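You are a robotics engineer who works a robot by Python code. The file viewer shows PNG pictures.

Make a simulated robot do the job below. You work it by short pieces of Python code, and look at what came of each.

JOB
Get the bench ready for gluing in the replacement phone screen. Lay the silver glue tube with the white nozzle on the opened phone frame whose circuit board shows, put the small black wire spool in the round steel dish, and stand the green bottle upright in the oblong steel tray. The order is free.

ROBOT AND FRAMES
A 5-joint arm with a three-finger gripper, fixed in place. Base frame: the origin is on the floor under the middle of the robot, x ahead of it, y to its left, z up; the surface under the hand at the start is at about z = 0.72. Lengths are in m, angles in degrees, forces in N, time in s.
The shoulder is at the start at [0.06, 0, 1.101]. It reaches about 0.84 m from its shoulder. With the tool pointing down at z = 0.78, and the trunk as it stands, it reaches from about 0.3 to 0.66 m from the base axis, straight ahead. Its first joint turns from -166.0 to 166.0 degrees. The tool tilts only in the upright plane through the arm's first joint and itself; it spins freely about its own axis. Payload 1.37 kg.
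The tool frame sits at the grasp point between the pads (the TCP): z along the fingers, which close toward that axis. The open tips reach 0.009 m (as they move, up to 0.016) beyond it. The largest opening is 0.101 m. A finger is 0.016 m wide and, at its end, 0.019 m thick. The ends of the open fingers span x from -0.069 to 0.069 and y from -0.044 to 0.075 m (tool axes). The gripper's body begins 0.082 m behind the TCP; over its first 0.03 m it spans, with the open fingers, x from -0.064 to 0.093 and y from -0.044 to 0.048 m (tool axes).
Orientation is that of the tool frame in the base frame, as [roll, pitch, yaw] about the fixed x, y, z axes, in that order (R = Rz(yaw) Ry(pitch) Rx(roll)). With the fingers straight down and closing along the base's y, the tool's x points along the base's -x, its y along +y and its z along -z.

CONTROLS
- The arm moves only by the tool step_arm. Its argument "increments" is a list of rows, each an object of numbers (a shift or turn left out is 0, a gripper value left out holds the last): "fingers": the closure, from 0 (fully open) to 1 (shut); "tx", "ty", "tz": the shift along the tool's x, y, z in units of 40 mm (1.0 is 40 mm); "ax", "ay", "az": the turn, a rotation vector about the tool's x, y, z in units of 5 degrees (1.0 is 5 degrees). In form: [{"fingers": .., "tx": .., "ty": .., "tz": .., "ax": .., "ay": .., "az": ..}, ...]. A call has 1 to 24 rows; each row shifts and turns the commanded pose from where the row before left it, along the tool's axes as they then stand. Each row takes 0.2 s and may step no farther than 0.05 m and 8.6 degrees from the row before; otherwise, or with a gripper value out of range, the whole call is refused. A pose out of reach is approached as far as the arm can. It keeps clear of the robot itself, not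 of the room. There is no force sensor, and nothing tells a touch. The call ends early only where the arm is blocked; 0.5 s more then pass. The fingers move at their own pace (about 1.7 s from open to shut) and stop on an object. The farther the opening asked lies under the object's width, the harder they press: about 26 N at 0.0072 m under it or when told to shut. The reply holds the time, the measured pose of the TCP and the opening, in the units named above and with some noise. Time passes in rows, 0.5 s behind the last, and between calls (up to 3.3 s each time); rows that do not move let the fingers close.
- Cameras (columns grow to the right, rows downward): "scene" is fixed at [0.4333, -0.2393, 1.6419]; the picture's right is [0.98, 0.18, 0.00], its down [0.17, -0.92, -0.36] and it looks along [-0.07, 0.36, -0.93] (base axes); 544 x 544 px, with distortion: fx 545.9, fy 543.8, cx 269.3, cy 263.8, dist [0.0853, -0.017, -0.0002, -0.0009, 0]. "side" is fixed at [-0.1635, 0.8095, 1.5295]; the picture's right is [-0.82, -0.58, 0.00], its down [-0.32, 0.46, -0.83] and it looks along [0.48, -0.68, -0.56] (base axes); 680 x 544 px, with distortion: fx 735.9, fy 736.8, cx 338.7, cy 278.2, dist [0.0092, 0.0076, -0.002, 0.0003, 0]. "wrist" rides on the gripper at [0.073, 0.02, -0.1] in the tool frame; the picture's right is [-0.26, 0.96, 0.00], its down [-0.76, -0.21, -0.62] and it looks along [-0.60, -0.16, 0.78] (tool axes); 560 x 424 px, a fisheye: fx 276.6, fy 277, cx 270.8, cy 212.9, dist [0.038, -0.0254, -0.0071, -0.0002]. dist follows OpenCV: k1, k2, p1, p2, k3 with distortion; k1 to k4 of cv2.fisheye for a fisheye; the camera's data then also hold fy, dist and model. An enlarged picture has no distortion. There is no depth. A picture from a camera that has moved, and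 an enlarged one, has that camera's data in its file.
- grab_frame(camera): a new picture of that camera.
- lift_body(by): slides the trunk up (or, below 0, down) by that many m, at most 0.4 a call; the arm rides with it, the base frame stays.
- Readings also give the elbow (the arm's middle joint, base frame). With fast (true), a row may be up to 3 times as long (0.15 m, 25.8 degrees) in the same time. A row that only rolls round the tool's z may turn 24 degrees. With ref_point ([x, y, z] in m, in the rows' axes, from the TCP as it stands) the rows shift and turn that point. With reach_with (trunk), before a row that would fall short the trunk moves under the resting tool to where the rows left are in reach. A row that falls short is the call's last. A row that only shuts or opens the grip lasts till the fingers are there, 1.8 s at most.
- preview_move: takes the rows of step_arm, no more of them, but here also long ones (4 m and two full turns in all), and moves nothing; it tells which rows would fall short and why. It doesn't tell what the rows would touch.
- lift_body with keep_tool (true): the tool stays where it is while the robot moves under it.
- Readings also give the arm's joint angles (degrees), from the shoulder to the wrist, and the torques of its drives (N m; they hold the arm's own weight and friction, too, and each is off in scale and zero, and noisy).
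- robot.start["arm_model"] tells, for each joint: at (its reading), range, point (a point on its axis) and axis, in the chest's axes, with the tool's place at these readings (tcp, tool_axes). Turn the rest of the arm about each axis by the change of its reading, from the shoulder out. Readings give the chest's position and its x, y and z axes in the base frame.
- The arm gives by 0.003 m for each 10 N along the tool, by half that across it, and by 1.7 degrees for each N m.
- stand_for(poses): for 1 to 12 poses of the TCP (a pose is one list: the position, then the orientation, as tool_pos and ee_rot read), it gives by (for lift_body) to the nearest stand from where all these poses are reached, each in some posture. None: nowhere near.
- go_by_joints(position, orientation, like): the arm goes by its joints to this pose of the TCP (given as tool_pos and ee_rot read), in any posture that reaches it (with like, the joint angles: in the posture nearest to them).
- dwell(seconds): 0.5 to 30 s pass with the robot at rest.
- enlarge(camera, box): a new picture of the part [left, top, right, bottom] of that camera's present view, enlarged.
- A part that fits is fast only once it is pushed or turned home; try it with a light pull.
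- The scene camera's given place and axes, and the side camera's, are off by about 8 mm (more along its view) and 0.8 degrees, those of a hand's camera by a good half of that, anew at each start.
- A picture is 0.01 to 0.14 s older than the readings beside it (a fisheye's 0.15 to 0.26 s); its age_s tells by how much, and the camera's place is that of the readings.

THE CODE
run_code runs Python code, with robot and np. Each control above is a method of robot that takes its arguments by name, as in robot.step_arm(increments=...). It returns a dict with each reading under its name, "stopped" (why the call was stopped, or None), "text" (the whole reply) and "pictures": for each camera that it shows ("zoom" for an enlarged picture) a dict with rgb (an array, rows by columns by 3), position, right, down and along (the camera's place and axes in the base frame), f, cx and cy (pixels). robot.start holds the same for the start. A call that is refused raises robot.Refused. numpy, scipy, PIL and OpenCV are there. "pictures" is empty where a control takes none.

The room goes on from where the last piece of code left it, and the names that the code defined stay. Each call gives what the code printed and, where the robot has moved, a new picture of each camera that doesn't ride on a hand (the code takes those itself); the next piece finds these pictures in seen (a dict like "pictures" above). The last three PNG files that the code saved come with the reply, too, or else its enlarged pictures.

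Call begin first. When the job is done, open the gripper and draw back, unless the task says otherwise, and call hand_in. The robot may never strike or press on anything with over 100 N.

Request:
begin()

```text
The code runs in /workdir/runs/start0.
time_s: 0.0
tool_pos: [0.4297, 0.2404, 0.9853]
ee_rot: [-179.9, 0.0, 180.0]
opening: 0.0987
joint angles: [-32.8, 33.6, 0.0, 96.3, 0.0, 50.2, 32.8]
joint torques: [0.86, -16.48, -0.32, -4.11, -0.04, 0.14, -0.15]
elbow: [0.2411, 0.1194, 1.363]
trunk travel left (down, up): [-0.5, 0.09]
chest position: [-0.0006, 0.002, 1.1006]
chest axes: [[1.0, -0.0002, 0.0001], [0.0002, 1.0, -0.0014], [-0.0001, 0.0014, 1.0]]
at 0 s; pictures: scene, side
```

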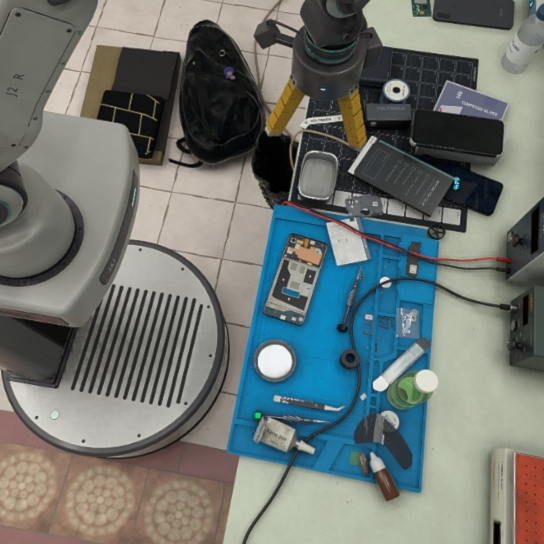

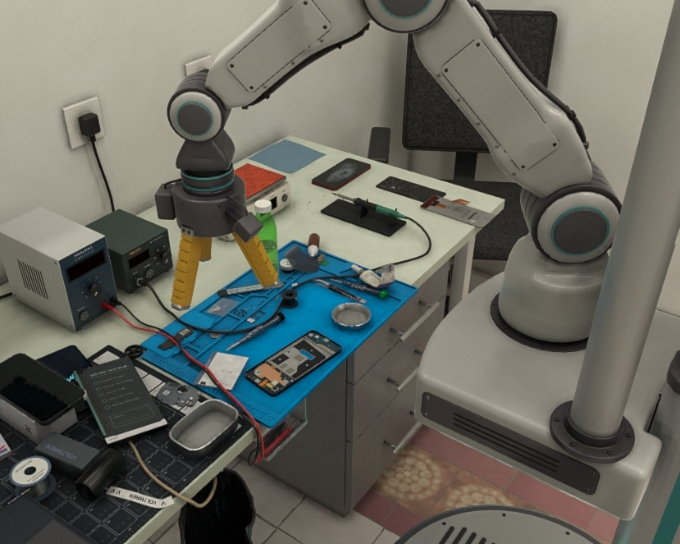

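```python
print(robot.start.keys())
print(robot.start['arm_model'])
print(robot.start['text'])
r1=robot.enlarge(camera='scene',box=[230,330,450,510])
r2=robot.enlarge(camera='scene',box=[250,130,450,340])
r3=robot.enlarge(camera='side',box=[220,180,420,350])
print({k:v for k,v in r1['pictures']['zoom'].items() if k!='rgb'}, r1['pictures']['zoom']['rgb'].shape)
```

```text
dict_keys(['stopped', 'text', 'time_s', 'tool_pos', 'ee_rot', 'opening', 'joint angles', 'joint torques', 'elbow', 'trunk travel left (down, up)', 'chest position', 'chest axes', 'pictures', 'arm_model'])
{'at': [-32.8, 33.56, 0.0, 96.26, 0.0, 50.17, 32.81], 'range': [[-164.0, 164.0], [-84.0, 118.0], [0.0, 0.0], [2.0, 147.0], [0.0, 0.0], [-115.0, 115.0], [-172.0, 172.0]], 'point': [[0.0601, -0.0013, -0.1563], [0.0601, -0.0015, 0.0001], [0.1072, 0.0287, 0.0846], [0.2416, 0.1151, 0.2623], [0.3148, 0.1623, 0.2353], [0.4304, 0.2369, 0.1208], [0.4304, 0.237, 0.0508]], 'axis': [[-0.0001, 0.0014, -1.0], [-0.5416, 0.8406, 0.0012], [0.0, 0.0, 0.0], [-0.5416, 0.8406, 0.0012], [0.0, 0.0, 0.0], [-0.5416, 0.8406, 0.0012], [0.0001, 0.0015, -1.0]], 'slides': [False, False, False, False, False, False, False], 'tcp': [0.4304, 0.2373, -0.1141], 'tool_axes': [[-1.0, 0.0002, -0.0001], [0.0002, 1.0, 0.0015], [0.0001, 0.0015, -1.0]]}
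time_s: 0.0
tool_pos: [0.4297, 0.2404, 0.9853]
ee_rot: [-179.9, 0.0, 180.0]
opening: 0.0987
joint angles: [-32.8, 33.6, 0.0, 96.3, 0.0, 50.2, 32.8]
joint torques: [0.86, -16.48, -0.32, -4.11, -0.04, 0.14, -0.15]
elbow: [0.2411, 0.1194, 1.363]
trunk travel left (down, up): [-0.5, 0.09]
chest position: [-0.0006, 0.002, 1.1006]
chest axes: [[1.0, -0.0002, 0.0001], [0.0002, 1.0, -0.0014], [-0.0001, 0.0014, 1.0]]
{'position': array([ 0.4333, -0.2393,  1.6419]), 'right': array([0.983 , 0.1837, 0.    ]), 'down': array([ 0.1712, -0.916 , -0.3627]), 'along': array([-0.0666,  0.3566, -0.9319]), 'f': 1360.2, 'cx': 97.7, 'cy': -113.1, 'age_s': 0.124} (544, 544, 3)
at 0 s; pictures: 002_zoom.png, 003_zoom.png, 004_zoom.png
```

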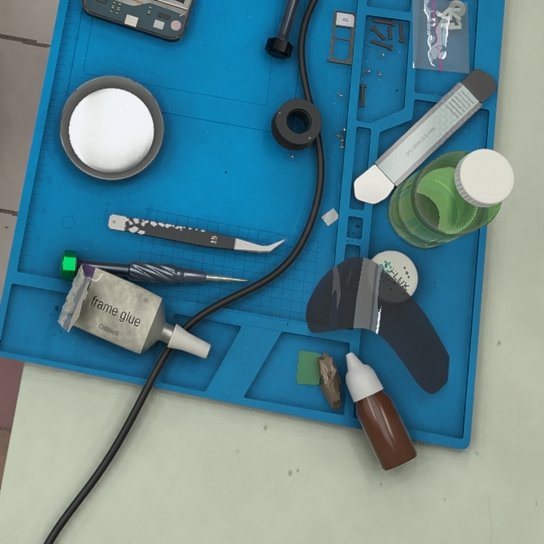

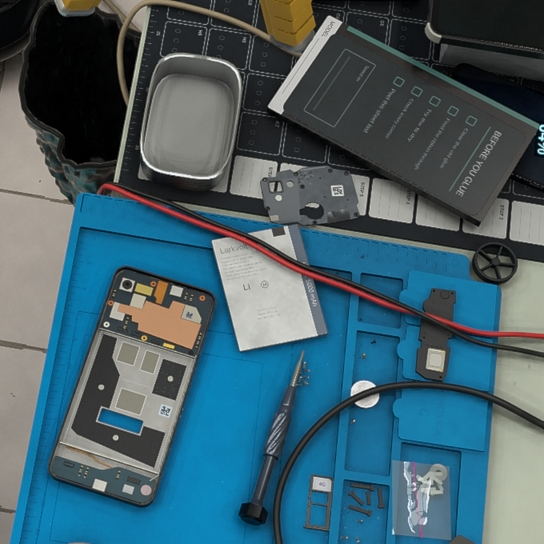

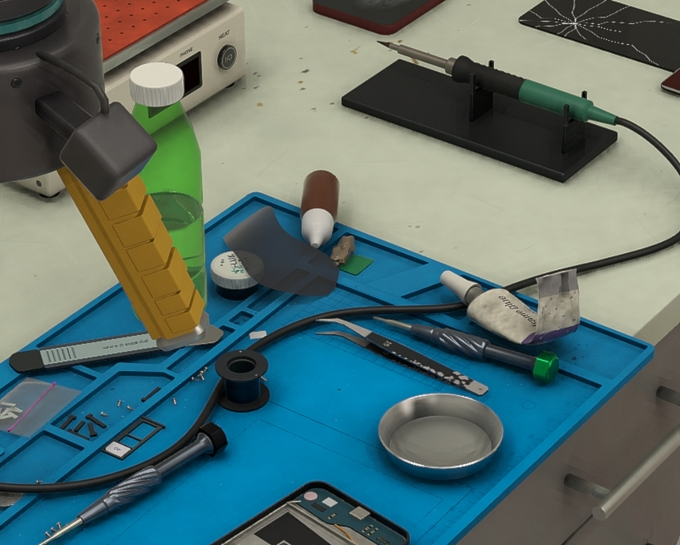

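```python
import cv2
from PIL import Image
from scipy.spatial.transform import Rotation as Rot
def ray(p,u,v):
    f=p['f']; fy=p.get('fy',f)
    pts=np.array([[[u,v]]],float)
    K=np.array([[f,0,p['cx']],[0,fy,p['cy']],[0,0,1]])
    if 'dist' in p and p['dist'] is not None:
        d=np.array(p['dist'],float)
        if len(d)==4: x,y=cv2.fisheye.undistortPoints(pts,K,d)[0,0]
        else: x,y=cv2.undistortPoints(pts,K,d)[0,0]
    else:
        x=(u-p['cx'])/f; y=(v-p['cy'])/fy
    d=x*np.array(p['right'])+y*np.array(p['down'])+np.array(p['along'])
    return np.array(p['position'],float), d/np.linalg.norm(d)
def onz(p,u,v,z):
    o,d=ray(p,u,v); return o+d*(z-o[2])/d[2]
def tri(*obs):
    A=np.zeros((3,3));b=np.zeros(3);rs=[]
    for p,u,v in obs:
        o,d=ray(p,u,v);M=np.eye(3)-np.outer(d,d);A+=M;b+=M@o;rs.append((o,M))
    X=np.linalg.solve(A,b)
    return X.round(4),[round(float(np.linalg.norm(M@(X-o))),4) for o,M in rs]
def proj(p,X):
    X=np.atleast_2d(np.array(X,float))-np.array(p['position'])
    c=np.stack([X@np.array(p['right']),X@np.array(p['down']),X@np.array(p['along'])],1)
    f=p['f']; fy=p.get('fy',f)
    K=np.array([[f,0,p['cx']],[0,fy,p['cy']],[0,0,1]])
    if 'dist' in p and p['dist'] is not None:
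        d=np.array(p['dist'],float)
        if len(d)==4: return cv2.fisheye.projectPoints(c[:,None,:],np.zeros(3),np.zeros(3),K,d)[0][:,0]
        return cv2.projectPoints(c[:,None,:],np.zeros(3),np.zeros(3),K,d)[0][:,0]
    return np.stack([f*c[:,0]/c[:,2]+p['cx'],fy*c[:,1]/c[:,2]+p['cy']],1)
Z1=r1['pictures']['zoom'];Z2=r2['pictures']['zoom'];Z3=r3['pictures']['zoom']
S0=robot.start['pictures']
print({k:v for k,v in S0['scene'].items() if k!='rgb'})
print('spool top',tri((Z1,297,120),(Z3,242,365)))
print('cap top',tri((Z1,485,177),(Z3,157,75)))
print('dish rim',tri((Z1,112,127),(Z3,441,430)))
print('nozzle tip',tri((Z1,208,351),(Z3,445,276)))
print('green cap sd',tri((Z1,69,264),(Z3,546,367)))
print('tweezer tip',tri((Z1,285,240),(Z3,316,321)))
print('white bit',tri((Z1,331,217),(Z3,258,334)))
r4=robot.enlarge(camera='side',box=[60,320,280,500])
r5=robot.enlarge(camera='scene',box=[340,40,500,250])
r6=robot.enlarge(camera='scene',box=[240,390,340,490])
```

```text
{'position': array([ 0.4333, -0.2393,  1.6419]), 'right': array([0.983 , 0.1837, 0.    ]), 'down': array([ 0.1712, -0.916 , -0.3627]), 'along': array([-0.0666,  0.3566, -0.9319]), 'f': 545.9, 'cx': 269.3, 'cy': 263.8, 'fy': 543.8, 'dist': array([ 0.0853, -0.017 , -0.0002, -0.0009,  0.    ]), 'model': 'radial', 'age_s': 0.124}
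spool top (array([ 0.5335, -0.0336,  0.7527]), [0.0055, 0.0055])
cap top (array([ 0.6236, -0.0775,  0.8906]), [0.0049, 0.0049])
dish rim (array([ 0.4144, -0.0589,  0.7434]), [0.0053, 0.0053])
nozzle tip (array([ 0.4987, -0.1865,  0.7448]), [0.0053, 0.0053])
green cap sd (array([ 0.4031, -0.1501,  0.738 ]), [0.0054, 0.0054])
tweezer tip (array([ 0.5379, -0.1094,  0.7389]), [0.0058, 0.0058])
white bit (array([ 0.5661, -0.0883,  0.7302]), [0.0052, 0.0052])
at 0 s; pictures: 005_zoom.png, 006_zoom.png, 007_zoom.png
```

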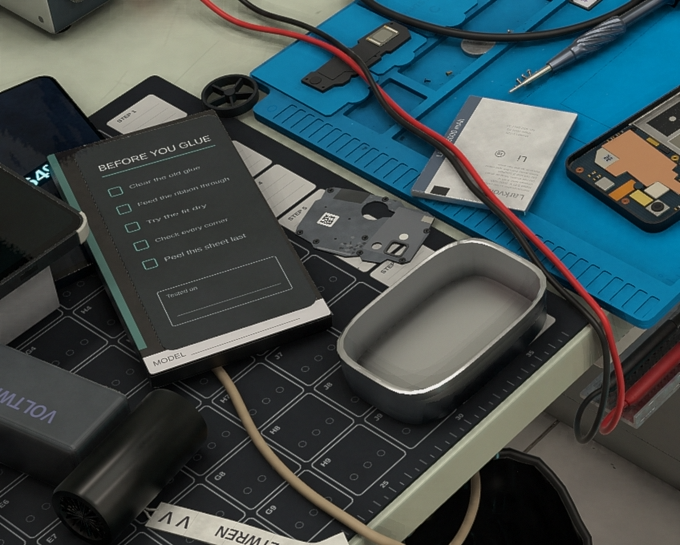

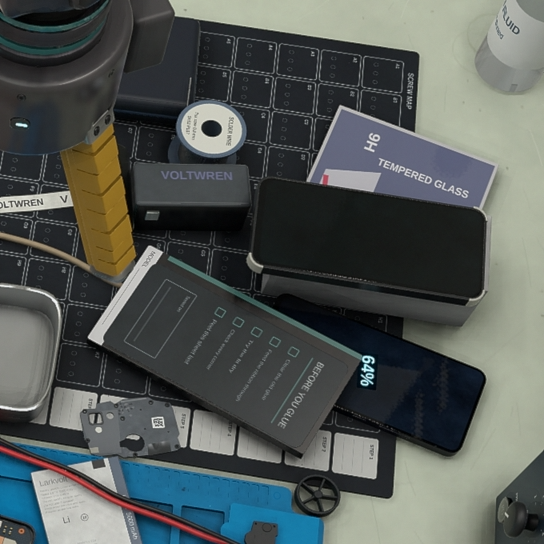

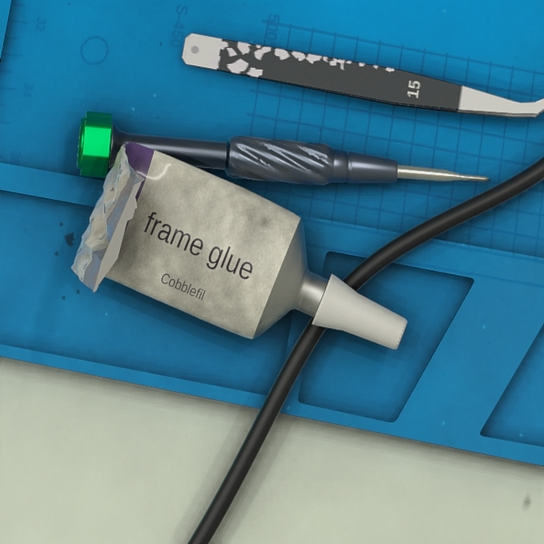

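```python
def save(p,name,scale=1):
    im=Image.fromarray(np.asarray(p['rgb']).astype(np.uint8))
    if scale!=1: im=im.resize((int(im.width*scale),int(im.height*scale)),Image.LANCZOS)
    im.save(name)
w=robot.grab_frame(camera='wrist')
print(w['text'])
W0=w['pictures']['wrist']
print({k:v for k,v in W0.items() if k!='rgb'})
save(W0,'w0.png',2)
Z4=r4['pictures']['zoom'];Z5=r5['pictures']['zoom'];Z6=r6['pictures']['zoom']
```

```text
taken
{'position': array([0.3576, 0.2614, 1.0864]), 'right': array([2.652e-01, 9.642e-01, 4.000e-04]), 'down': array([ 0.7562, -0.2082,  0.6204]), 'along': array([ 0.5982, -0.1642, -0.7844]), 'f': 276.6, 'cx': 270.8, 'cy': 212.9, 'fy': 277.0, 'dist': array([ 0.038 , -0.0254, -0.0071, -0.0002]), 'model': 'fisheye', 'age_s': 0.186}
at 0 s; pictures: w0.png
```

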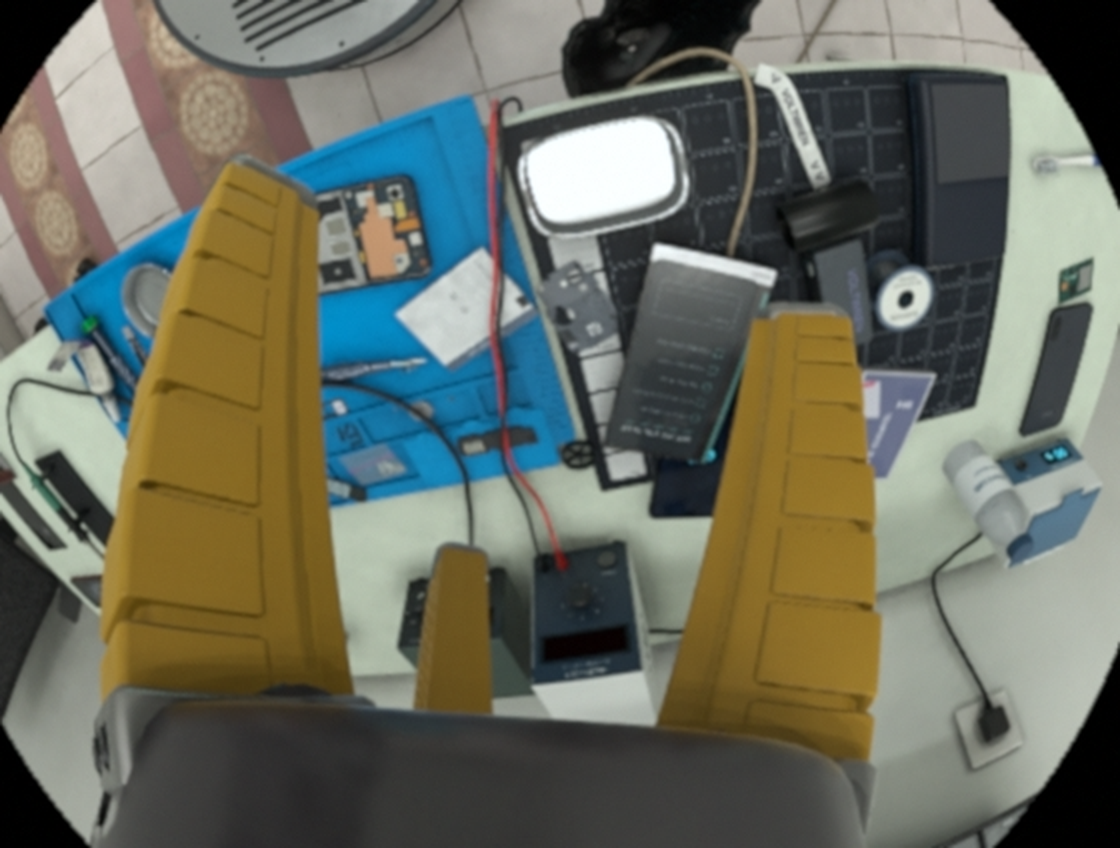

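```python
state={'r':robot.start}
def Rof(rpy): return Rot.from_euler('xyz',rpy,degrees=True)
def down(yaw): return Rof([180,0,yaw])
def cur():
    r=state['r']; return np.array(r['tool_pos'],float),Rof(r['ee_rot'])
cmd={'p':np.array([0.4297,0.2404,0.9853]),'R':down(180)}
def rows_between(p0,R0,p1,R1,step=0.03,astep=7.5,fingers=None,nmin=1):
    rv=(R0.inv()*R1).as_rotvec()
    n=int(max(nmin,np.ceil(np.linalg.norm(p1-p0)/step),np.ceil(np.degrees(np.linalg.norm(rv))/astep)))
    rows=[];R=R0
    for i in range(n):
        t=R.inv().apply((p1-p0)/n)/0.04; a=np.degrees(rv/n)/5
        row=dict(tx=float(t[0]),ty=float(t[1]),tz=float(t[2]),ax=float(a[0]),ay=float(a[1]),az=float(a[2]))
        if fingers is not None: row['fingers']=float(fingers)
        rows.append(row); R=R*Rot.from_rotvec(rv/n)
    return rows
def show(r):
    print('t',r['time_s'],'pos',r['tool_pos'],'rot',r['ee_rot'],'open',r['opening'],'stop',r['stopped'],'\n   q',r['joint angles'],'tq',r['joint torques'],'chest',r['chest position'])
def run(rows,quiet=False):
    for i in range(0,len(rows),24):
        r=robot.step_arm(increments=rows[i:i+24]); state['r']=r
        if r['stopped']: 
            print('STOPPED',r['text']); break
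    if not quiet: show(r)
    return r
def goto(p,yaw=None,R=None,step=0.03,astep=7.5,fingers=None,quiet=False):
    p0,R0=cur()
    R1=R if R is not None else (down(yaw) if yaw is not None else cmd['R'])
    p=np.array(p,float)
    r=run(rows_between(p0,R0,p,R1,step,astep,fingers),quiet)
    cmd['p']=p;cmd['R']=R1
    return r
def grip(f,n=1):
    return run([{'fingers':float(f)}]+[{}]*n)
def wrist(name=None,scale=2):
    p=robot.grab_frame(camera='wrist')['pictures']['wrist']
    if name: save(p,name,scale)
    return p
def zoom(cam,box,name=None):
    p=robot.enlarge(camera=cam,box=[int(b) for b in box])['pictures']['zoom']
    if name: save(p,name)
    return p
r=goto([0.45,0.0,0.96],180)
print(r['text'])
W1=wrist('w1.png')
```

```text
t 2.3 pos [0.45, -0.001, 0.9608] rot [-180.0, 0.0, 180.0] open 0.0987 stop None 
   q [0.2, 29.6, 0.0, 111.3, 0.0, 39.2, -0.2] tq [0.4, -14.29, -0.57, -3.91, -0.03, 0.19, -0.08] chest [-0.001, 0.0006, 1.1009]
time_s: 2.3
tool_pos: [0.45, -0.001, 0.9608]
ee_rot: [-180.0, 0.0, 180.0]
opening: 0.0987
joint angles: [0.2, 29.6, 0.0, 111.3, 0.0, 39.2, -0.2]
joint torques: [0.4, -14.29, -0.57, -3.91, -0.03, 0.19, -0.08]
elbow: [0.2588, 0.0003, 1.3799]
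joints allow a turn about the tool's z of: [170.0, -170.0]
trunk travel left (down, up): [-0.5, 0.09]
chest position: [-0.001, 0.0006, 1.1009]
chest axes: [[1.0, 0.0001, 0.0], [-0.0001, 1.0, -0.0007], [0.0, 0.0007, 1.0]]
at 2 s; pictures: scene, side, w1.png
```

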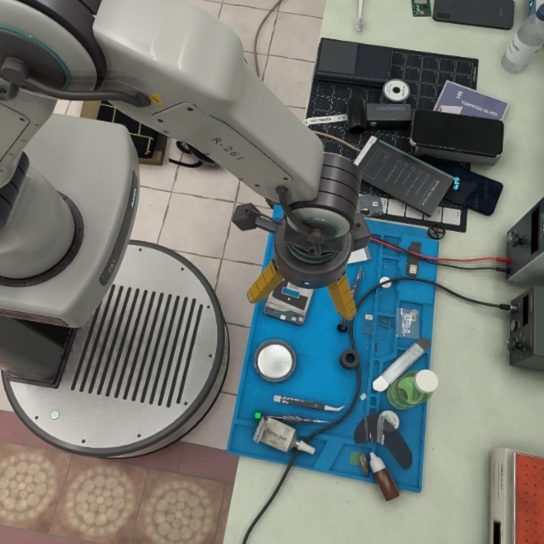

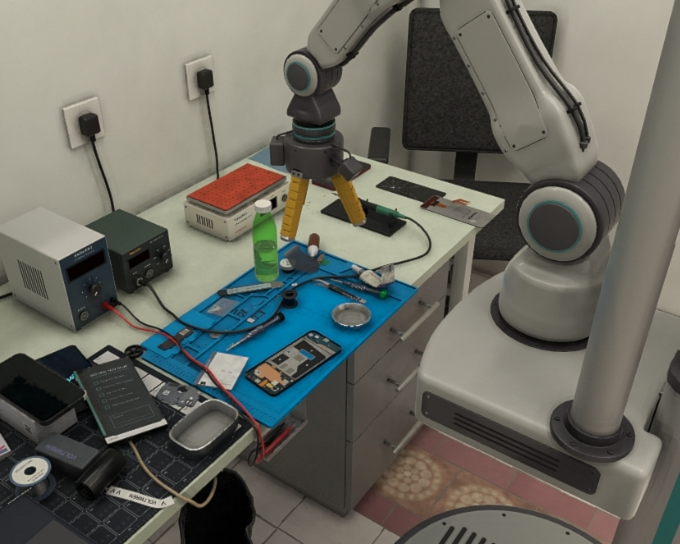

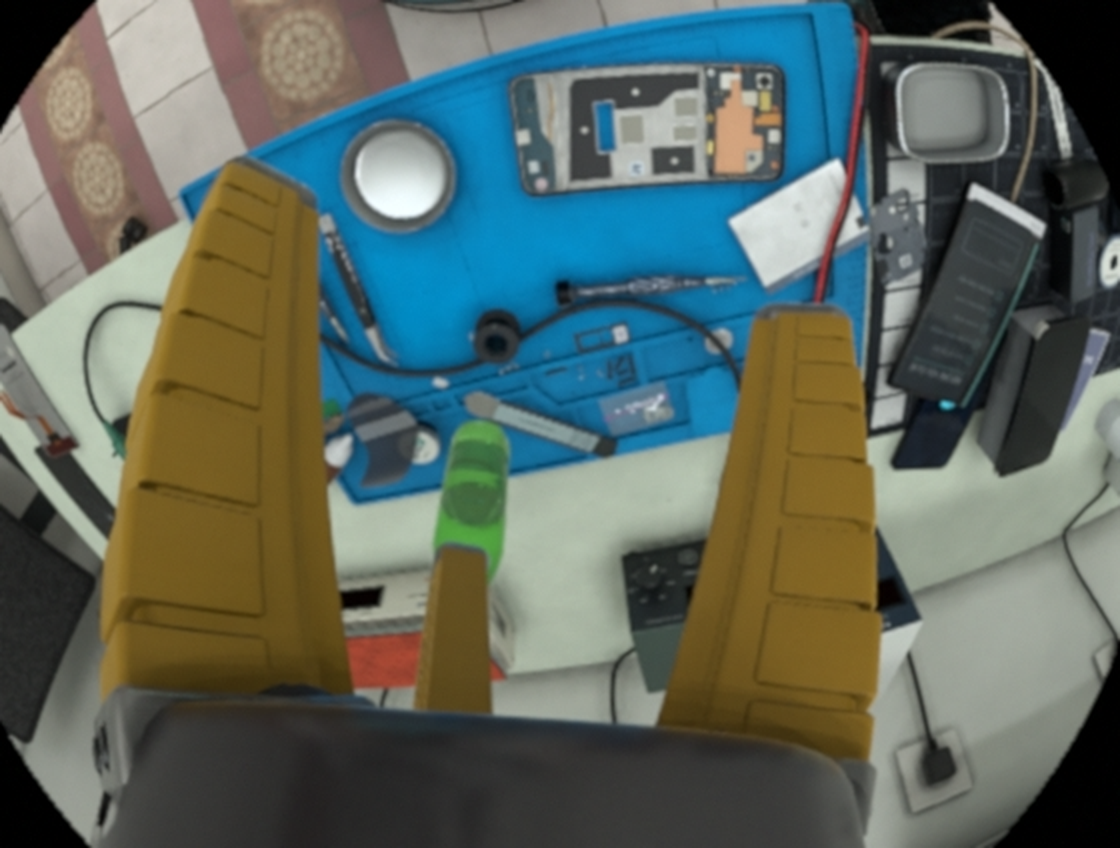

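```python
Zb=zoom('side',[215,185,335,305],'bottle_side.png')
ims=[];G={}
for f in [0.0,0.3,0.5,0.7,0.85,1.0]:
    r=grip(f,2)
    z=zoom('side',[260,140,390,270]); w=wrist()
    G[f]=(r,z,w)
    ims.append(np.array(Image.fromarray(z['rgb']).resize((420,int(420*z['rgb'].shape[0]/z['rgb'].shape[1])))))
Image.fromarray(np.vstack([np.hstack(ims[:3]),np.hstack(ims[3:])])).save('g.png')
ws=[G[f][2]['rgb'] for f in G]
Image.fromarray(np.vstack([np.hstack(ws[:3]),np.hstack(ws[3:])])).save('gw.png')
```

```text
t 3.0 pos [0.4499, -0.0007, 0.9608] rot [-180.0, 0.0, 180.0] open 0.0987 stop None 
   q [0.2, 29.5, 0.0, 111.3, 0.0, 39.1, -0.2] tq [0.97, -15.0, -0.51, -3.87, 0.0, 0.21, -0.12] chest [-0.001, 0.0007, 1.1009]
t 4.5 pos [0.45, -0.001, 0.9607] rot [-180.0, 0.0, 180.0] open 0.0692 stop None 
   q [0.2, 29.6, 0.0, 111.3, 0.0, 39.1, -0.2] tq [1.03, -14.68, -0.43, -3.68, -0.06, 0.21, -0.13] chest [-0.001, 0.0007, 1.1009]
t 5.7 pos [0.4511, 0.0005, 0.9599] rot [-180.0, 0.0, 180.0] open 0.0496 stop None 
   q [0.1, 29.6, 0.0, 111.3, 0.0, 39.1, -0.1] tq [0.67, -14.88, -0.52, -3.35, -0.04, 0.17, -0.11] chest [-0.001, 0.0007, 1.1009]
t 6.8 pos [0.4513, 0.0002, 0.9598] rot [-180.0, 0.0, 180.0] open 0.0301 stop None 
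   q [0.2, 29.6, 0.0, 111.2, 0.0, 39.1, -0.2] tq [1.26, -14.87, -0.62, -3.37, -0.09, 0.2, -0.1] chest [-0.001, 0.0007, 1.1009]
t 8.1 pos [0.4514, -0.0011, 0.9606] rot [-180.0, 0.0, 180.0] open 0.0151 stop None 
   q [0.2, 29.6, 0.0, 111.2, 0.0, 39.1, -0.2] tq [0.98, -14.59, -0.62, -4.05, -0.03, 0.17, -0.11] chest [-0.001, 0.0007, 1.1009]
t 9.4 pos [0.4504, -0.0002, 0.9604] rot [-180.0, 0.0, 180.0] open 0.0001 stop None 
   q [0.2, 29.5, 0.0, 111.5, 0.0, 39.0, -0.1] tq [0.81, -14.55, -0.78, -3.81, -0.08, 0.15, -0.09] chest [-0.001, 0.0007, 1.1009]
at 9 s; pictures: scene, side, bottle_side.png, g.png, gw.png
```

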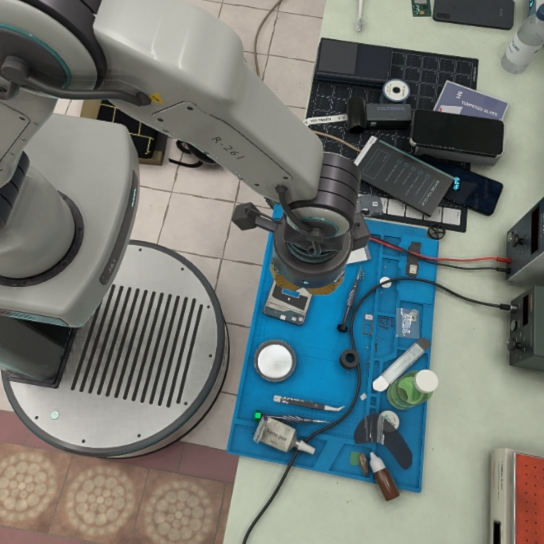

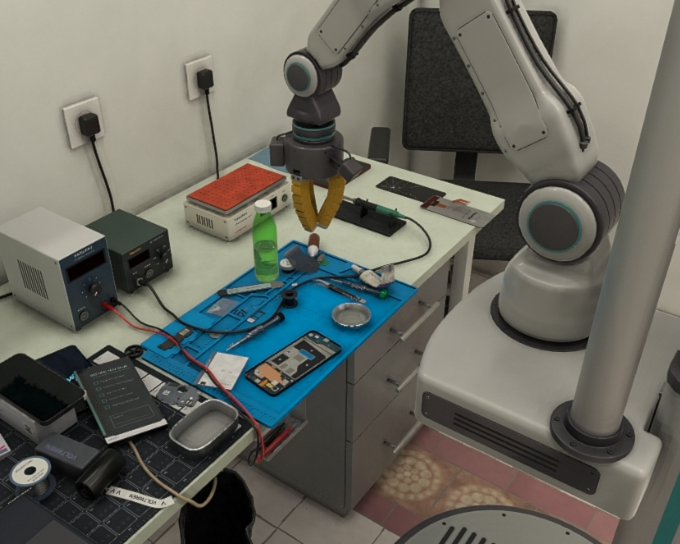

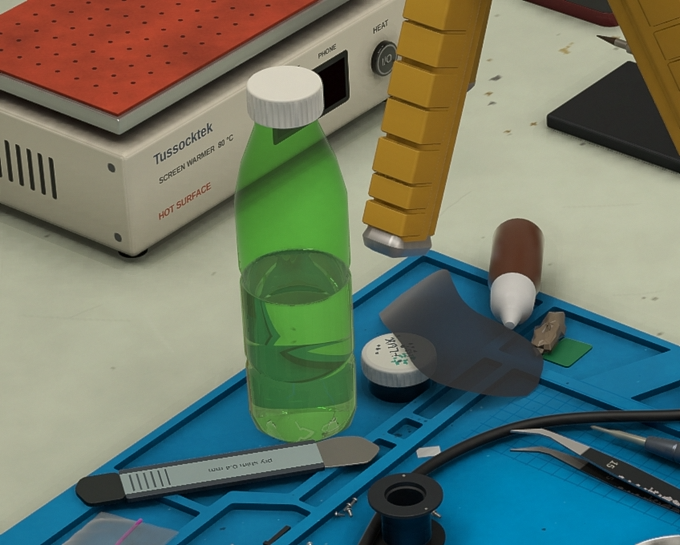

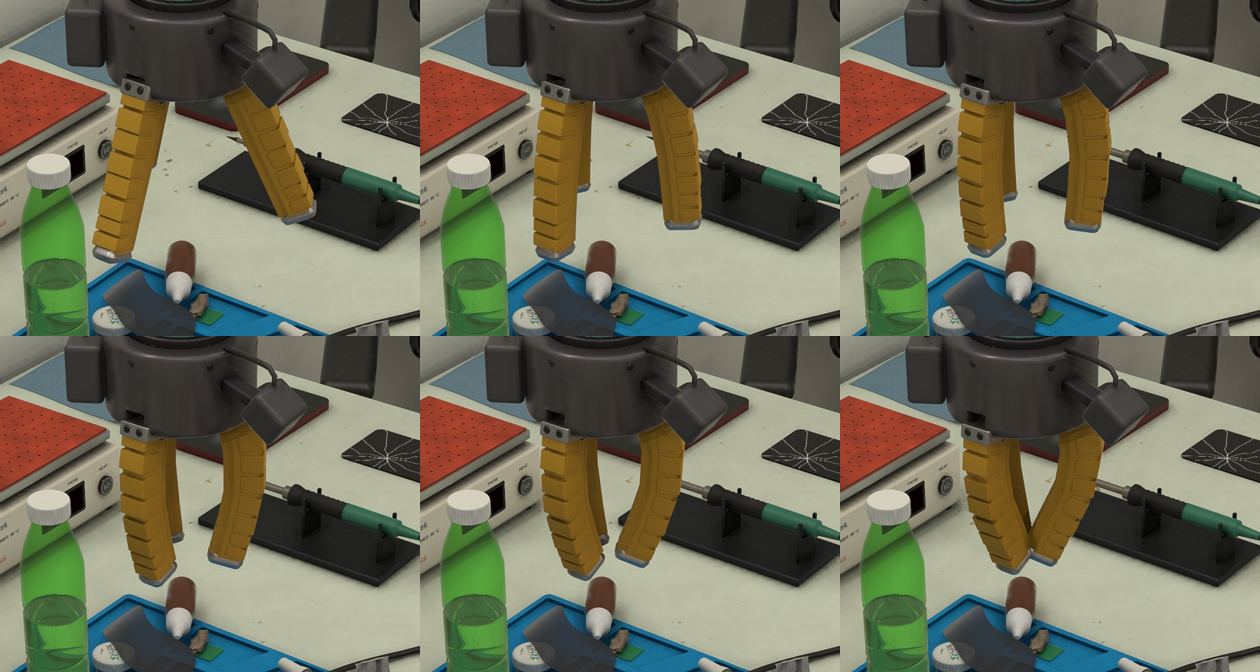

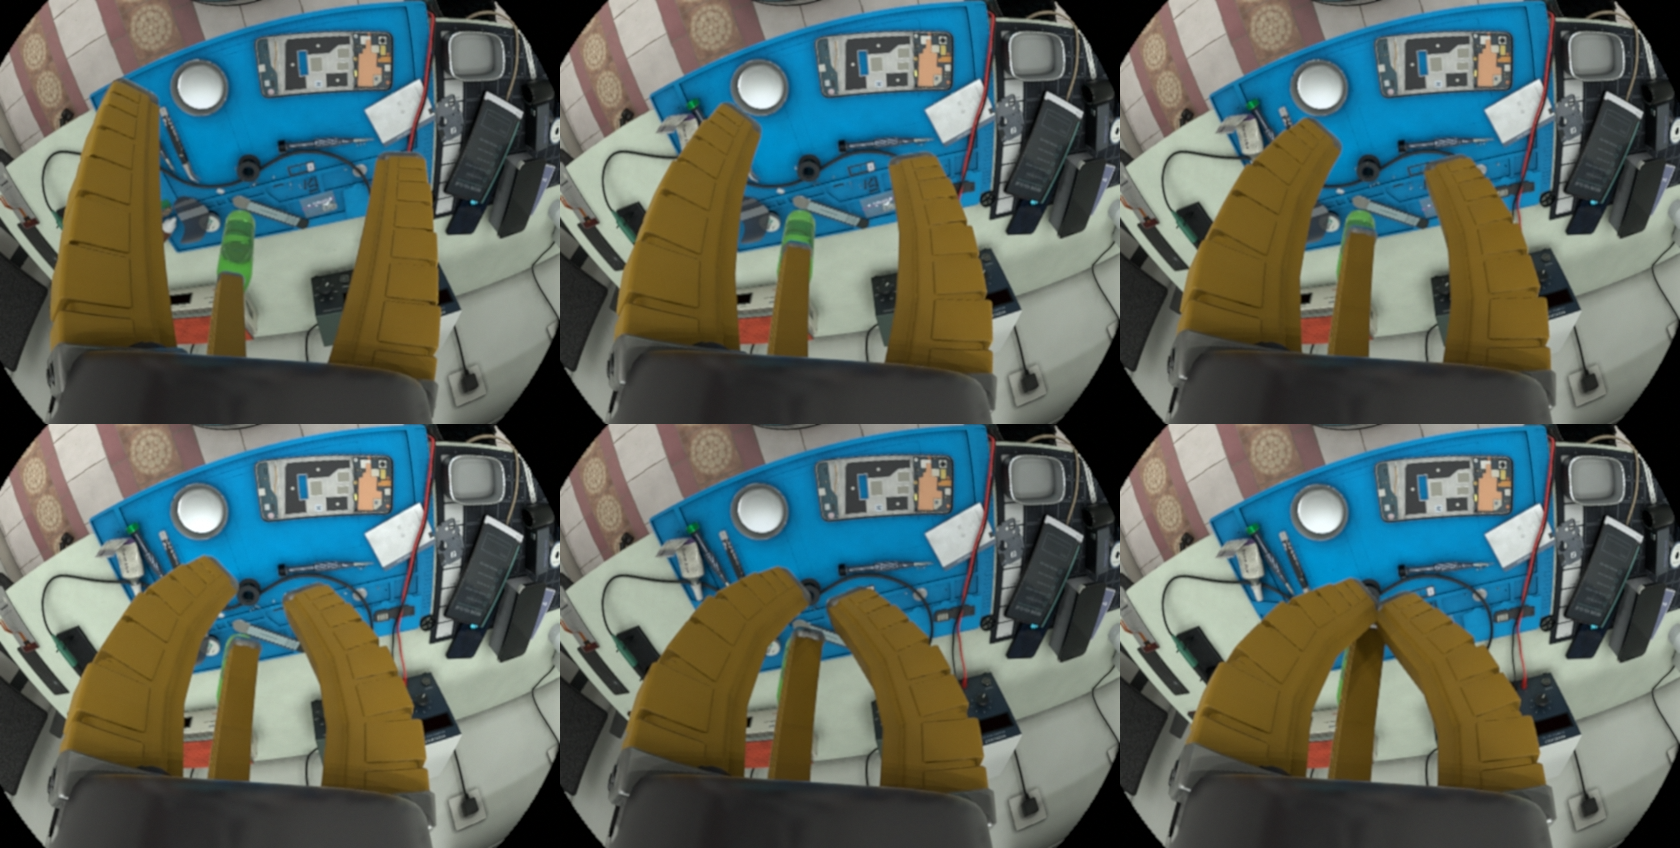

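```python
grip(0,1)
WV=[W0,W1]
for p,yaw in [([0.45,0.03,0.85],180),([0.46,-0.12,0.85],180),([0.45,-0.14,0.85],100),([0.46,-0.03,0.85],90),([0.44,0.15,0.86],100),([0.44,0.22,0.87],180),([0.44,0.15,0.86],260),([0.46,-0.02,0.85],270),([0.45,-0.12,0.85],260)]:
    goto(p,yaw,astep=8); run([{}]*2,quiet=True)
    WV.append(wrist())
ws=[w['rgb'] for w in WV[2:]]
Image.fromarray(np.vstack([np.hstack(ws[i:i+3]) for i in (0,3,6)])).save('views.png')
```

```text
t 11.1 pos [0.4494, -0.0002, 0.9612] rot [-180.0, 0.0, 180.0] open 0.0985 stop None 
   q [0.2, 29.5, 0.0, 111.3, 0.0, 39.2, -0.2] tq [0.84, -14.73, -0.4, -3.49, 0.01, 0.2, -0.15] chest [-0.001, 0.0007, 1.1009]
t 12.8 pos [0.4513, 0.0295, 0.8509] rot [-180.0, 0.0, 180.0] open 0.0985 stop None 
   q [-4.2, 44.5, 0.0, 113.9, 0.0, 21.6, 4.2] tq [1.21, -16.33, -0.67, -2.86, -0.03, 0.3, -0.2] chest [-0.0009, 0.0007, 1.1009]
t 15.3 pos [0.4606, -0.1204, 0.8485] rot [-180.0, 0.0, 180.0] open 0.0985 stop None 
   q [16.7, 47.3, 0.0, 107.0, 0.0, 25.7, -16.7] tq [0.93, -17.79, -0.39, -2.54, -0.02, 0.11, -0.05] chest [-0.0009, 0.0003, 1.1009]
t 18.4 pos [0.4484, -0.1401, 0.8496] rot [-180.0, -0.1, 99.8] open 0.0985 stop None 
   q [19.8, 46.6, 0.0, 108.2, 0.0, 25.2, 60.4] tq [0.29, -16.78, -0.92, -3.15, 0.0, 0.08, -0.12] chest [-0.0009, 0.0002, 1.1009]
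t 20.2 pos [0.4587, -0.029, 0.8498] rot [180.0, 0.0, 90.2] open 0.0985 stop None 
   q [4.2, 45.3, 0.0, 111.5, 0.0, 23.2, 85.6] tq [1.55, -17.02, -0.34, -3.03, -0.01, 0.23, -0.16] chest [-0.0009, 0.0005, 1.1009]
t 23.2 pos [0.4429, 0.1492, 0.8612] rot [-179.9, 0.1, 99.8] open 0.0985 stop None 
   q [-21.1, 44.8, 0.0, 108.8, 0.0, 26.5, 101.4] tq [1.24, -16.93, -0.41, -3.12, -0.06, 0.07, -0.2] chest [0.0002, 0.0008, 1.1002]
t 26.4 pos [0.4405, 0.2174, 0.8701] rot [-179.8, 0.0, -179.9] open 0.0985 stop None 
   q [-29.8, 46.1, 0.0, 101.8, 0.0, 32.1, 29.7] tq [0.68, -18.0, -0.75, -3.37, 0.0, 0.28, -0.1] chest [0.0002, 0.001, 1.1002]
t 29.5 pos [0.4386, 0.1502, 0.8589] rot [-179.7, 0.0, -99.8] open 0.0985 stop None 
   q [-21.6, 44.5, 0.0, 109.9, 0.0, 25.4, -58.6] tq [1.47, -16.59, -0.51, -2.73, -0.06, 0.11, -0.15] chest [0.0002, 0.0006, 1.1002]
t 31.7 pos [0.4612, -0.0173, 0.8494] rot [179.9, -0.1, -90.0] open 0.0985 stop None 
   q [2.6, 45.6, 0.0, 111.0, 0.0, 23.5, -92.6] tq [0.63, -17.4, -0.58, -2.55, 0.01, 0.03, -0.04] chest [0.0003, 0.0003, 1.1002]
t 34.1 pos [0.4499, -0.1206, 0.8476] rot [179.8, 0.0, -99.8] open 0.0985 stop None 
   q [17.3, 46.3, 0.0, 109.7, 0.0, 24.1, -97.5] tq [0.61, -17.34, -0.23, -2.26, -0.03, 0.09, -0.05] chest [0.0004, 0.0005, 1.1006]
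at 35 s; pictures: scene, side, views.png
```

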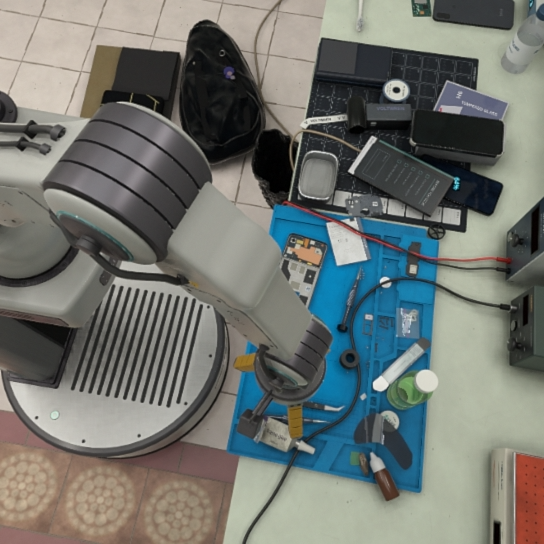

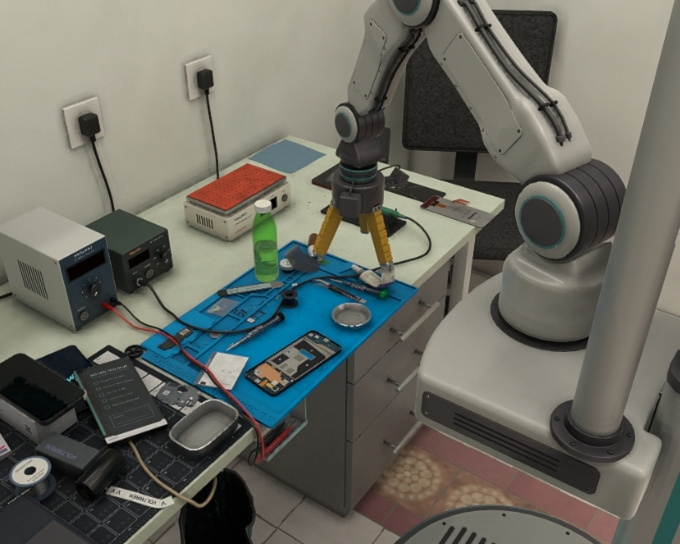

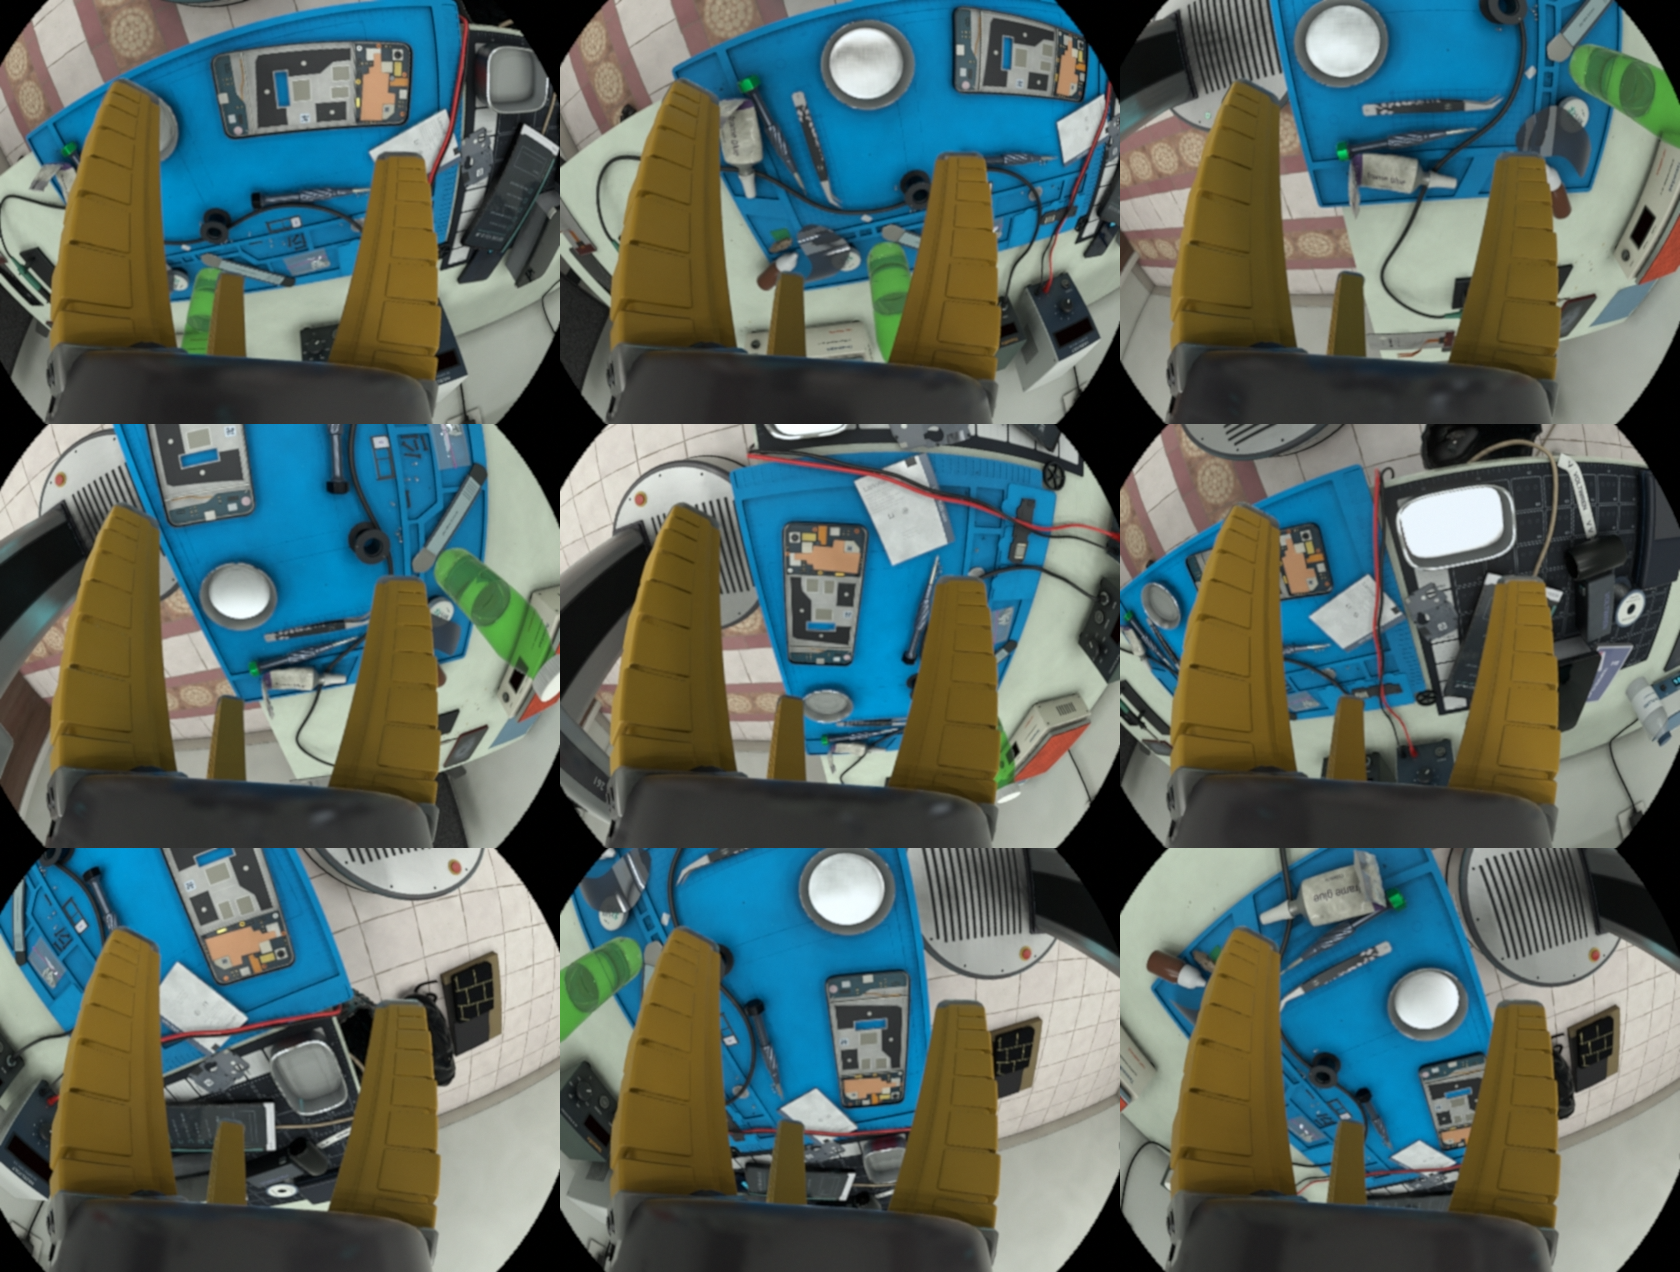

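```python
from scipy.optimize import least_squares
X0,X1,Y0,Y1=0.30,0.72,-0.26,0.40
def ortho(p,z,res=0.001,box=(X0,X1,Y0,Y1),mask=None):
    xs=np.arange(box[0],box[1],res); ys=np.arange(box[3],box[2],-res)
    xx,yy=np.meshgrid(xs,ys)
    P=np.stack([xx.ravel(),yy.ravel(),np.full(xx.size,z)],1)
    uv=proj(p,P).astype(np.float32)
    bad=((P-p['position'])@p['along'])<0.02
    uv[bad]=-1000
    mx=uv[:,0].reshape(xx.shape);my=uv[:,1].reshape(xx.shape)
    im=cv2.remap(np.ascontiguousarray(p['rgb']),mx,my,cv2.INTER_CUBIC)
    m=np.full(p['rgb'].shape[:2],255,np.uint8) if mask is None else mask
    return im,cv2.remap(m,mx,my,cv2.INTER_NEAREST)
# finger mask for open fingers
wm=np.full((424,560),255,np.uint8)
for poly in [[(118,72),(165,98),(180,350),(40,350),(70,200)],[(215,268),(248,268),(250,360),(204,360)],[(372,148),(430,148),(445,380),(325,370)],[(0,340),(560,360),(560,424),(0,424)]]:
    cv2.fillPoly(wm,[np.array(poly,np.int32)],0)
yy,xx=np.mgrid[:424,:560]; wm[np.hypot(xx-271,yy-213)>285]=0
views=[('scene',Z1),('scene',Z2),('side',Z3),('side',Z4),('side',Zb)]+[('wrist',w) for w in WV]
zp=0.73
O=[ortho(p,zp,mask=wm if c=='wrist' else None) for c,p in views]
gr=[cv2.GaussianBlur(o[0],(0,0),1.0).astype(np.float32) for o in O]
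obs=[];pts=[];h=11;sr=22
for ref in (0,1):
    g=cv2.cvtColor(O[ref][0],cv2.COLOR_RGB2GRAY)
    cs=cv2.goodFeaturesToTrack(cv2.GaussianBlur(g,(0,0),1.5),120,0.02,10,mask=cv2.erode(O[ref][1],np.ones((2*h+3,2*h+3),np.uint8)),blockSize=7)[:,0].astype(int)
    for (cx,cy) in cs:
        if cx<h+sr or cy<h+sr or cx>=g.shape[1]-h-sr or cy>=g.shape[0]-h-sr: continue
        T=gr[ref][cy-h:cy+h+1,cx-h:cx+h+1]
        P=np.array([X0+cx*0.001,Y1-cy*0.001,zp]); o=[(ref,*proj(views[ref][1],P)[0])]
        for j in range(2,len(views)):
            A=gr[j][cy-h-sr:cy+h+sr+1,cx-h-sr:cx+h+sr+1]
            m=cv2.matchTemplate(A,T,cv2.TM_CCOEFF_NORMED)
            _,mv,_,(a,b)=cv2.minMaxLoc(m)
            if mv<0.87 or a in(0,2*sr) or b in (0,2*sr): continue
            ux,uy=cx+a-sr,cy+b-sr
            if O[j][1][uy-h:uy+h+1,ux-h:ux+h+1].min()==0: continue
            dx=0.5*(m[b,a-1]-m[b,a+1])/(m[b,a-1]-2*m[b,a]+m[b,a+1]);dy=0.5*(m[b-1,a]-m[b+1,a])/(m[b-1,a]-2*m[b,a]+m[b+1,a])
            Q=np.array([X0+(ux+dx)*0.001,Y1-(uy+dy)*0.001,zp]); o.append((j,*proj(views[j][1],Q)[0]))
        if len(o)>=4:
            for t in o: obs.append((len(pts),)+t)
            pts.append(P)
pts=np.array(pts);print(len(pts),len(obs),np.bincount([o[1] for o in obs]))
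def corr(p,d):
    M=np.stack([p['right'],p['down'],p['along']],1)
    U,_,Vt=np.linalg.svd(M);M=U@Vt
    q=dict(p);q['position']=np.array(p['position'])+M@d[:3]
    M2=M@Rot.from_rotvec(d[3:]).as_matrix()
    q['right'],q['down'],q['along']=M2[:,0],M2[:,1],M2[:,2]
    return q
ci={'scene':0,'side':1,'wrist':2}
ob=np.array(obs);nv=len(views)
def unpack(x): return x[:18].reshape(3,6),x[18:18+nv*3].reshape(nv,3),x[18+nv*3:].reshape(-1,3)
def res(x):
    C,T,P=unpack(x);out=[]
    for j,(c,p) in enumerate(views):
        s=ob[ob[:,1]==j]
        if len(s)==0: continue
        q=corr(p,C[ci[c]])
        if c=='wrist': q['position']=q['position']+T[j]
        sig=0.7 if c=='wrist' else 1.2
        out.append(((proj(q,P[s[:,0].astype(int)])-s[:,2:])/sig).ravel())
    sg=np.array([[.006,.006,.012]+[.011]*3]*2+[[.004]*3+[.007]*3])
    return np.concatenate(out+[(C/sg).ravel(),(T/0.0007).ravel()])
x0=np.concatenate([np.zeros(18+nv*3),pts.ravel()])
sol=least_squares(res,x0,loss='soft_l1',x_scale=0.005,max_nfev=40)
sol=least_squares(res,sol.x,loss='cauchy',x_scale=0.005,max_nfev=30)
C,T,P=unpack(sol.x)
np.set_printoptions(precision=4,suppress=True)
print(C,T,np.median(abs(sol.fun)),np.percentile(P[:,2],[5,25,50,75,95]))
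```

```text
90 444 [30 60 24 28  8 42 28 47 25 16 34 55 39  4  0  4]
[[ 0.0013  0.0136 -0.0021 -0.0012  0.0147 -0.0037]
 [ 0.0003 -0.002  -0.0021  0.0009  0.0019 -0.0036]
 [ 0.0069 -0.0003  0.0006 -0.0006  0.0093 -0.006 ]] [[ 0.      0.      0.    ]
 [-0.      0.      0.    ]
 [-0.      0.     -0.    ]
 [ 0.      0.      0.    ]
 [ 0.      0.     -0.    ]
 [ 0.0001 -0.0004  0.0003]
 [-0.0004  0.0016 -0.    ]
 [ 0.0002  0.0008 -0.0008]
 [ 0.      0.0001 -0.0006]
 [-0.0004 -0.0003  0.0002]
 [ 0.0001  0.0001  0.0011]
 [ 0.0002  0.     -0.0002]
 [-0.0001 -0.0004  0.0004]
 [ 0.      0.0002 -0.0002]
 [ 0.     -0.     -0.    ]
 [ 0.0085 -0.003  -0.0001]] 0.15740952666356853 [0.7213 0.7238 0.7254 0.7265 0.7305]
at 35 s; pictures: none, as the robot has not moved
```

```python
def match(C,zp=0.726,sr=12,h=10,th=0.85):
    cv=[corr(p,C[ci[c]]) for c,p in views]
    O=[ortho(q,zp,mask=wm if c=='wrist' else None) for (c,p),q in zip(views,cv)]
    gr=[cv2.GaussianBlur(o[0],(0,0),1.0).astype(np.float32) for o in O]
    obs=[];pts=[]
    for ref in (0,1):
        g=cv2.cvtColor(O[ref][0],cv2.COLOR_RGB2GRAY)
        cs=cv2.goodFeaturesToTrack(cv2.GaussianBlur(g,(0,0),1.5),120,0.02,10,mask=cv2.erode(O[ref][1],np.ones((2*h+3,2*h+3),np.uint8)),blockSize=7)[:,0].astype(int)
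        for (cx,cy) in cs:
            if cx<h+sr or cy<h+sr or cx>=g.shape[1]-h-sr or cy>=g.shape[0]-h-sr: continue
            T=gr[ref][cy-h:cy+h+1,cx-h:cx+h+1]
            P=np.array([X0+cx*0.001,Y1-cy*0.001,zp]); o=[(ref,*proj(cv[ref],P)[0])]
            for j in range(2,len(views)):
                A=gr[j][cy-h-sr:cy+h+sr+1,cx-h-sr:cx+h+sr+1]
                m=cv2.matchTemplate(A,T,cv2.TM_CCOEFF_NORMED)
                _,mv,_,(a,b)=cv2.minMaxLoc(m)
                if mv<th or a in(0,2*sr) or b in (0,2*sr): continue
                ux,uy=cx+a-sr,cy+b-sr
                if O[j][1][uy-h:uy+h+1,ux-h:ux+h+1].min()==0: continue
                dx=0.5*(m[b,a-1]-m[b,a+1])/(m[b,a-1]-2*m[b,a]+m[b,a+1]);dy=0.5*(m[b-1,a]-m[b+1,a])/(m[b-1,a]-2*m[b,a]+m[b+1,a])
                Q=np.array([X0+(ux+dx)*0.001,Y1-(uy+dy)*0.001,zp]); o.append((j,*proj(cv[j],Q)[0]))
            if len(o)>=4:
                for t in o: obs.append((len(pts),)+t)
                pts.append(P)
    return np.array(obs),np.array(pts),O
ob,pts,O=match(C)
print(len(pts),np.bincount(ob[:,1].astype(int)))
x0=np.concatenate([C.ravel(),np.zeros(nv*3),pts.ravel()])
sol=least_squares(res,x0,loss='soft_l1',x_scale=0.005,max_nfev=30)
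sol=least_squares(res,sol.x,loss='cauchy',x_scale=0.005,max_nfev=20)
C,T,P=unpack(sol.x)
print(C,T[5:],np.median(abs(sol.fun)),np.percentile(P[:,2],[5,25,50,75,95]))
def cs(p): return corr(p,C[0])
def cd(p): return corr(p,C[1])
def cw(p): return corr(p,C[2])
print('spool top',tri((cs(Z1),297,120),(cd(Z3),242,365)))
print('cap top',tri((cs(Z1),485,177),(cd(Z3),157,75)))
print('dish rim',tri((cs(Z1),112,127),(cd(Z3),441,430)))
print('nozzle tip',tri((cs(Z1),208,351),(cd(Z3),445,276)))
print('green cap sd',tri((cs(Z1),69,264),(cd(Z3),546,367)))
print('white bit',tri((cs(Z1),331,217),(cd(Z3),258,334)))
Image.fromarray(np.hstack([O[i][0] for i in (1,7,13,15)])).save('o.png')
```

```text
121 [42 79 23 33  5 62 91 76 65 25 42 63 50 60 60 60]
[[ 0.0043  0.0081 -0.0041 -0.0069  0.0117 -0.0026]
 [ 0.0005 -0.0021 -0.0008  0.0006  0.0015 -0.0037]
 [ 0.0073 -0.0002  0.0006 -0.0007  0.0089 -0.0062]] [[ 0.0001 -0.0006  0.    ]
 [-0.0004  0.0015  0.0004]
 [ 0.0003  0.0006 -0.0009]
 [-0.0001 -0.0003 -0.0005]
 [-0.0002 -0.0001  0.0006]
 [ 0.0002  0.0003  0.0015]
 [ 0.0002  0.     -0.0005]
 [ 0.0001 -0.0008 -0.0001]
 [-0.0005  0.0002  0.0001]
 [ 0.0002  0.0005 -0.0001]
 [-0.0001 -0.0004  0.0001]] 0.17248224095395145 [0.7207 0.7235 0.7252 0.7269 0.7381]
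spool top (array([ 0.5478, -0.0467,  0.7439]), [0.0001, 0.0001])
cap top (array([ 0.6377, -0.0902,  0.885 ]), [0.0005, 0.0005])
dish rim (array([ 0.4271, -0.0724,  0.7343]), [0.0005, 0.0005])
nozzle tip (array([ 0.5121, -0.2012,  0.7365]), [0.0003, 0.0003])
green cap sd (array([ 0.4154, -0.1644,  0.7291]), [0.0005, 0.0005])
white bit (array([ 0.5809, -0.1021,  0.7213]), [0.0004, 0.0004])
at 35 s; pictures: o.png
```

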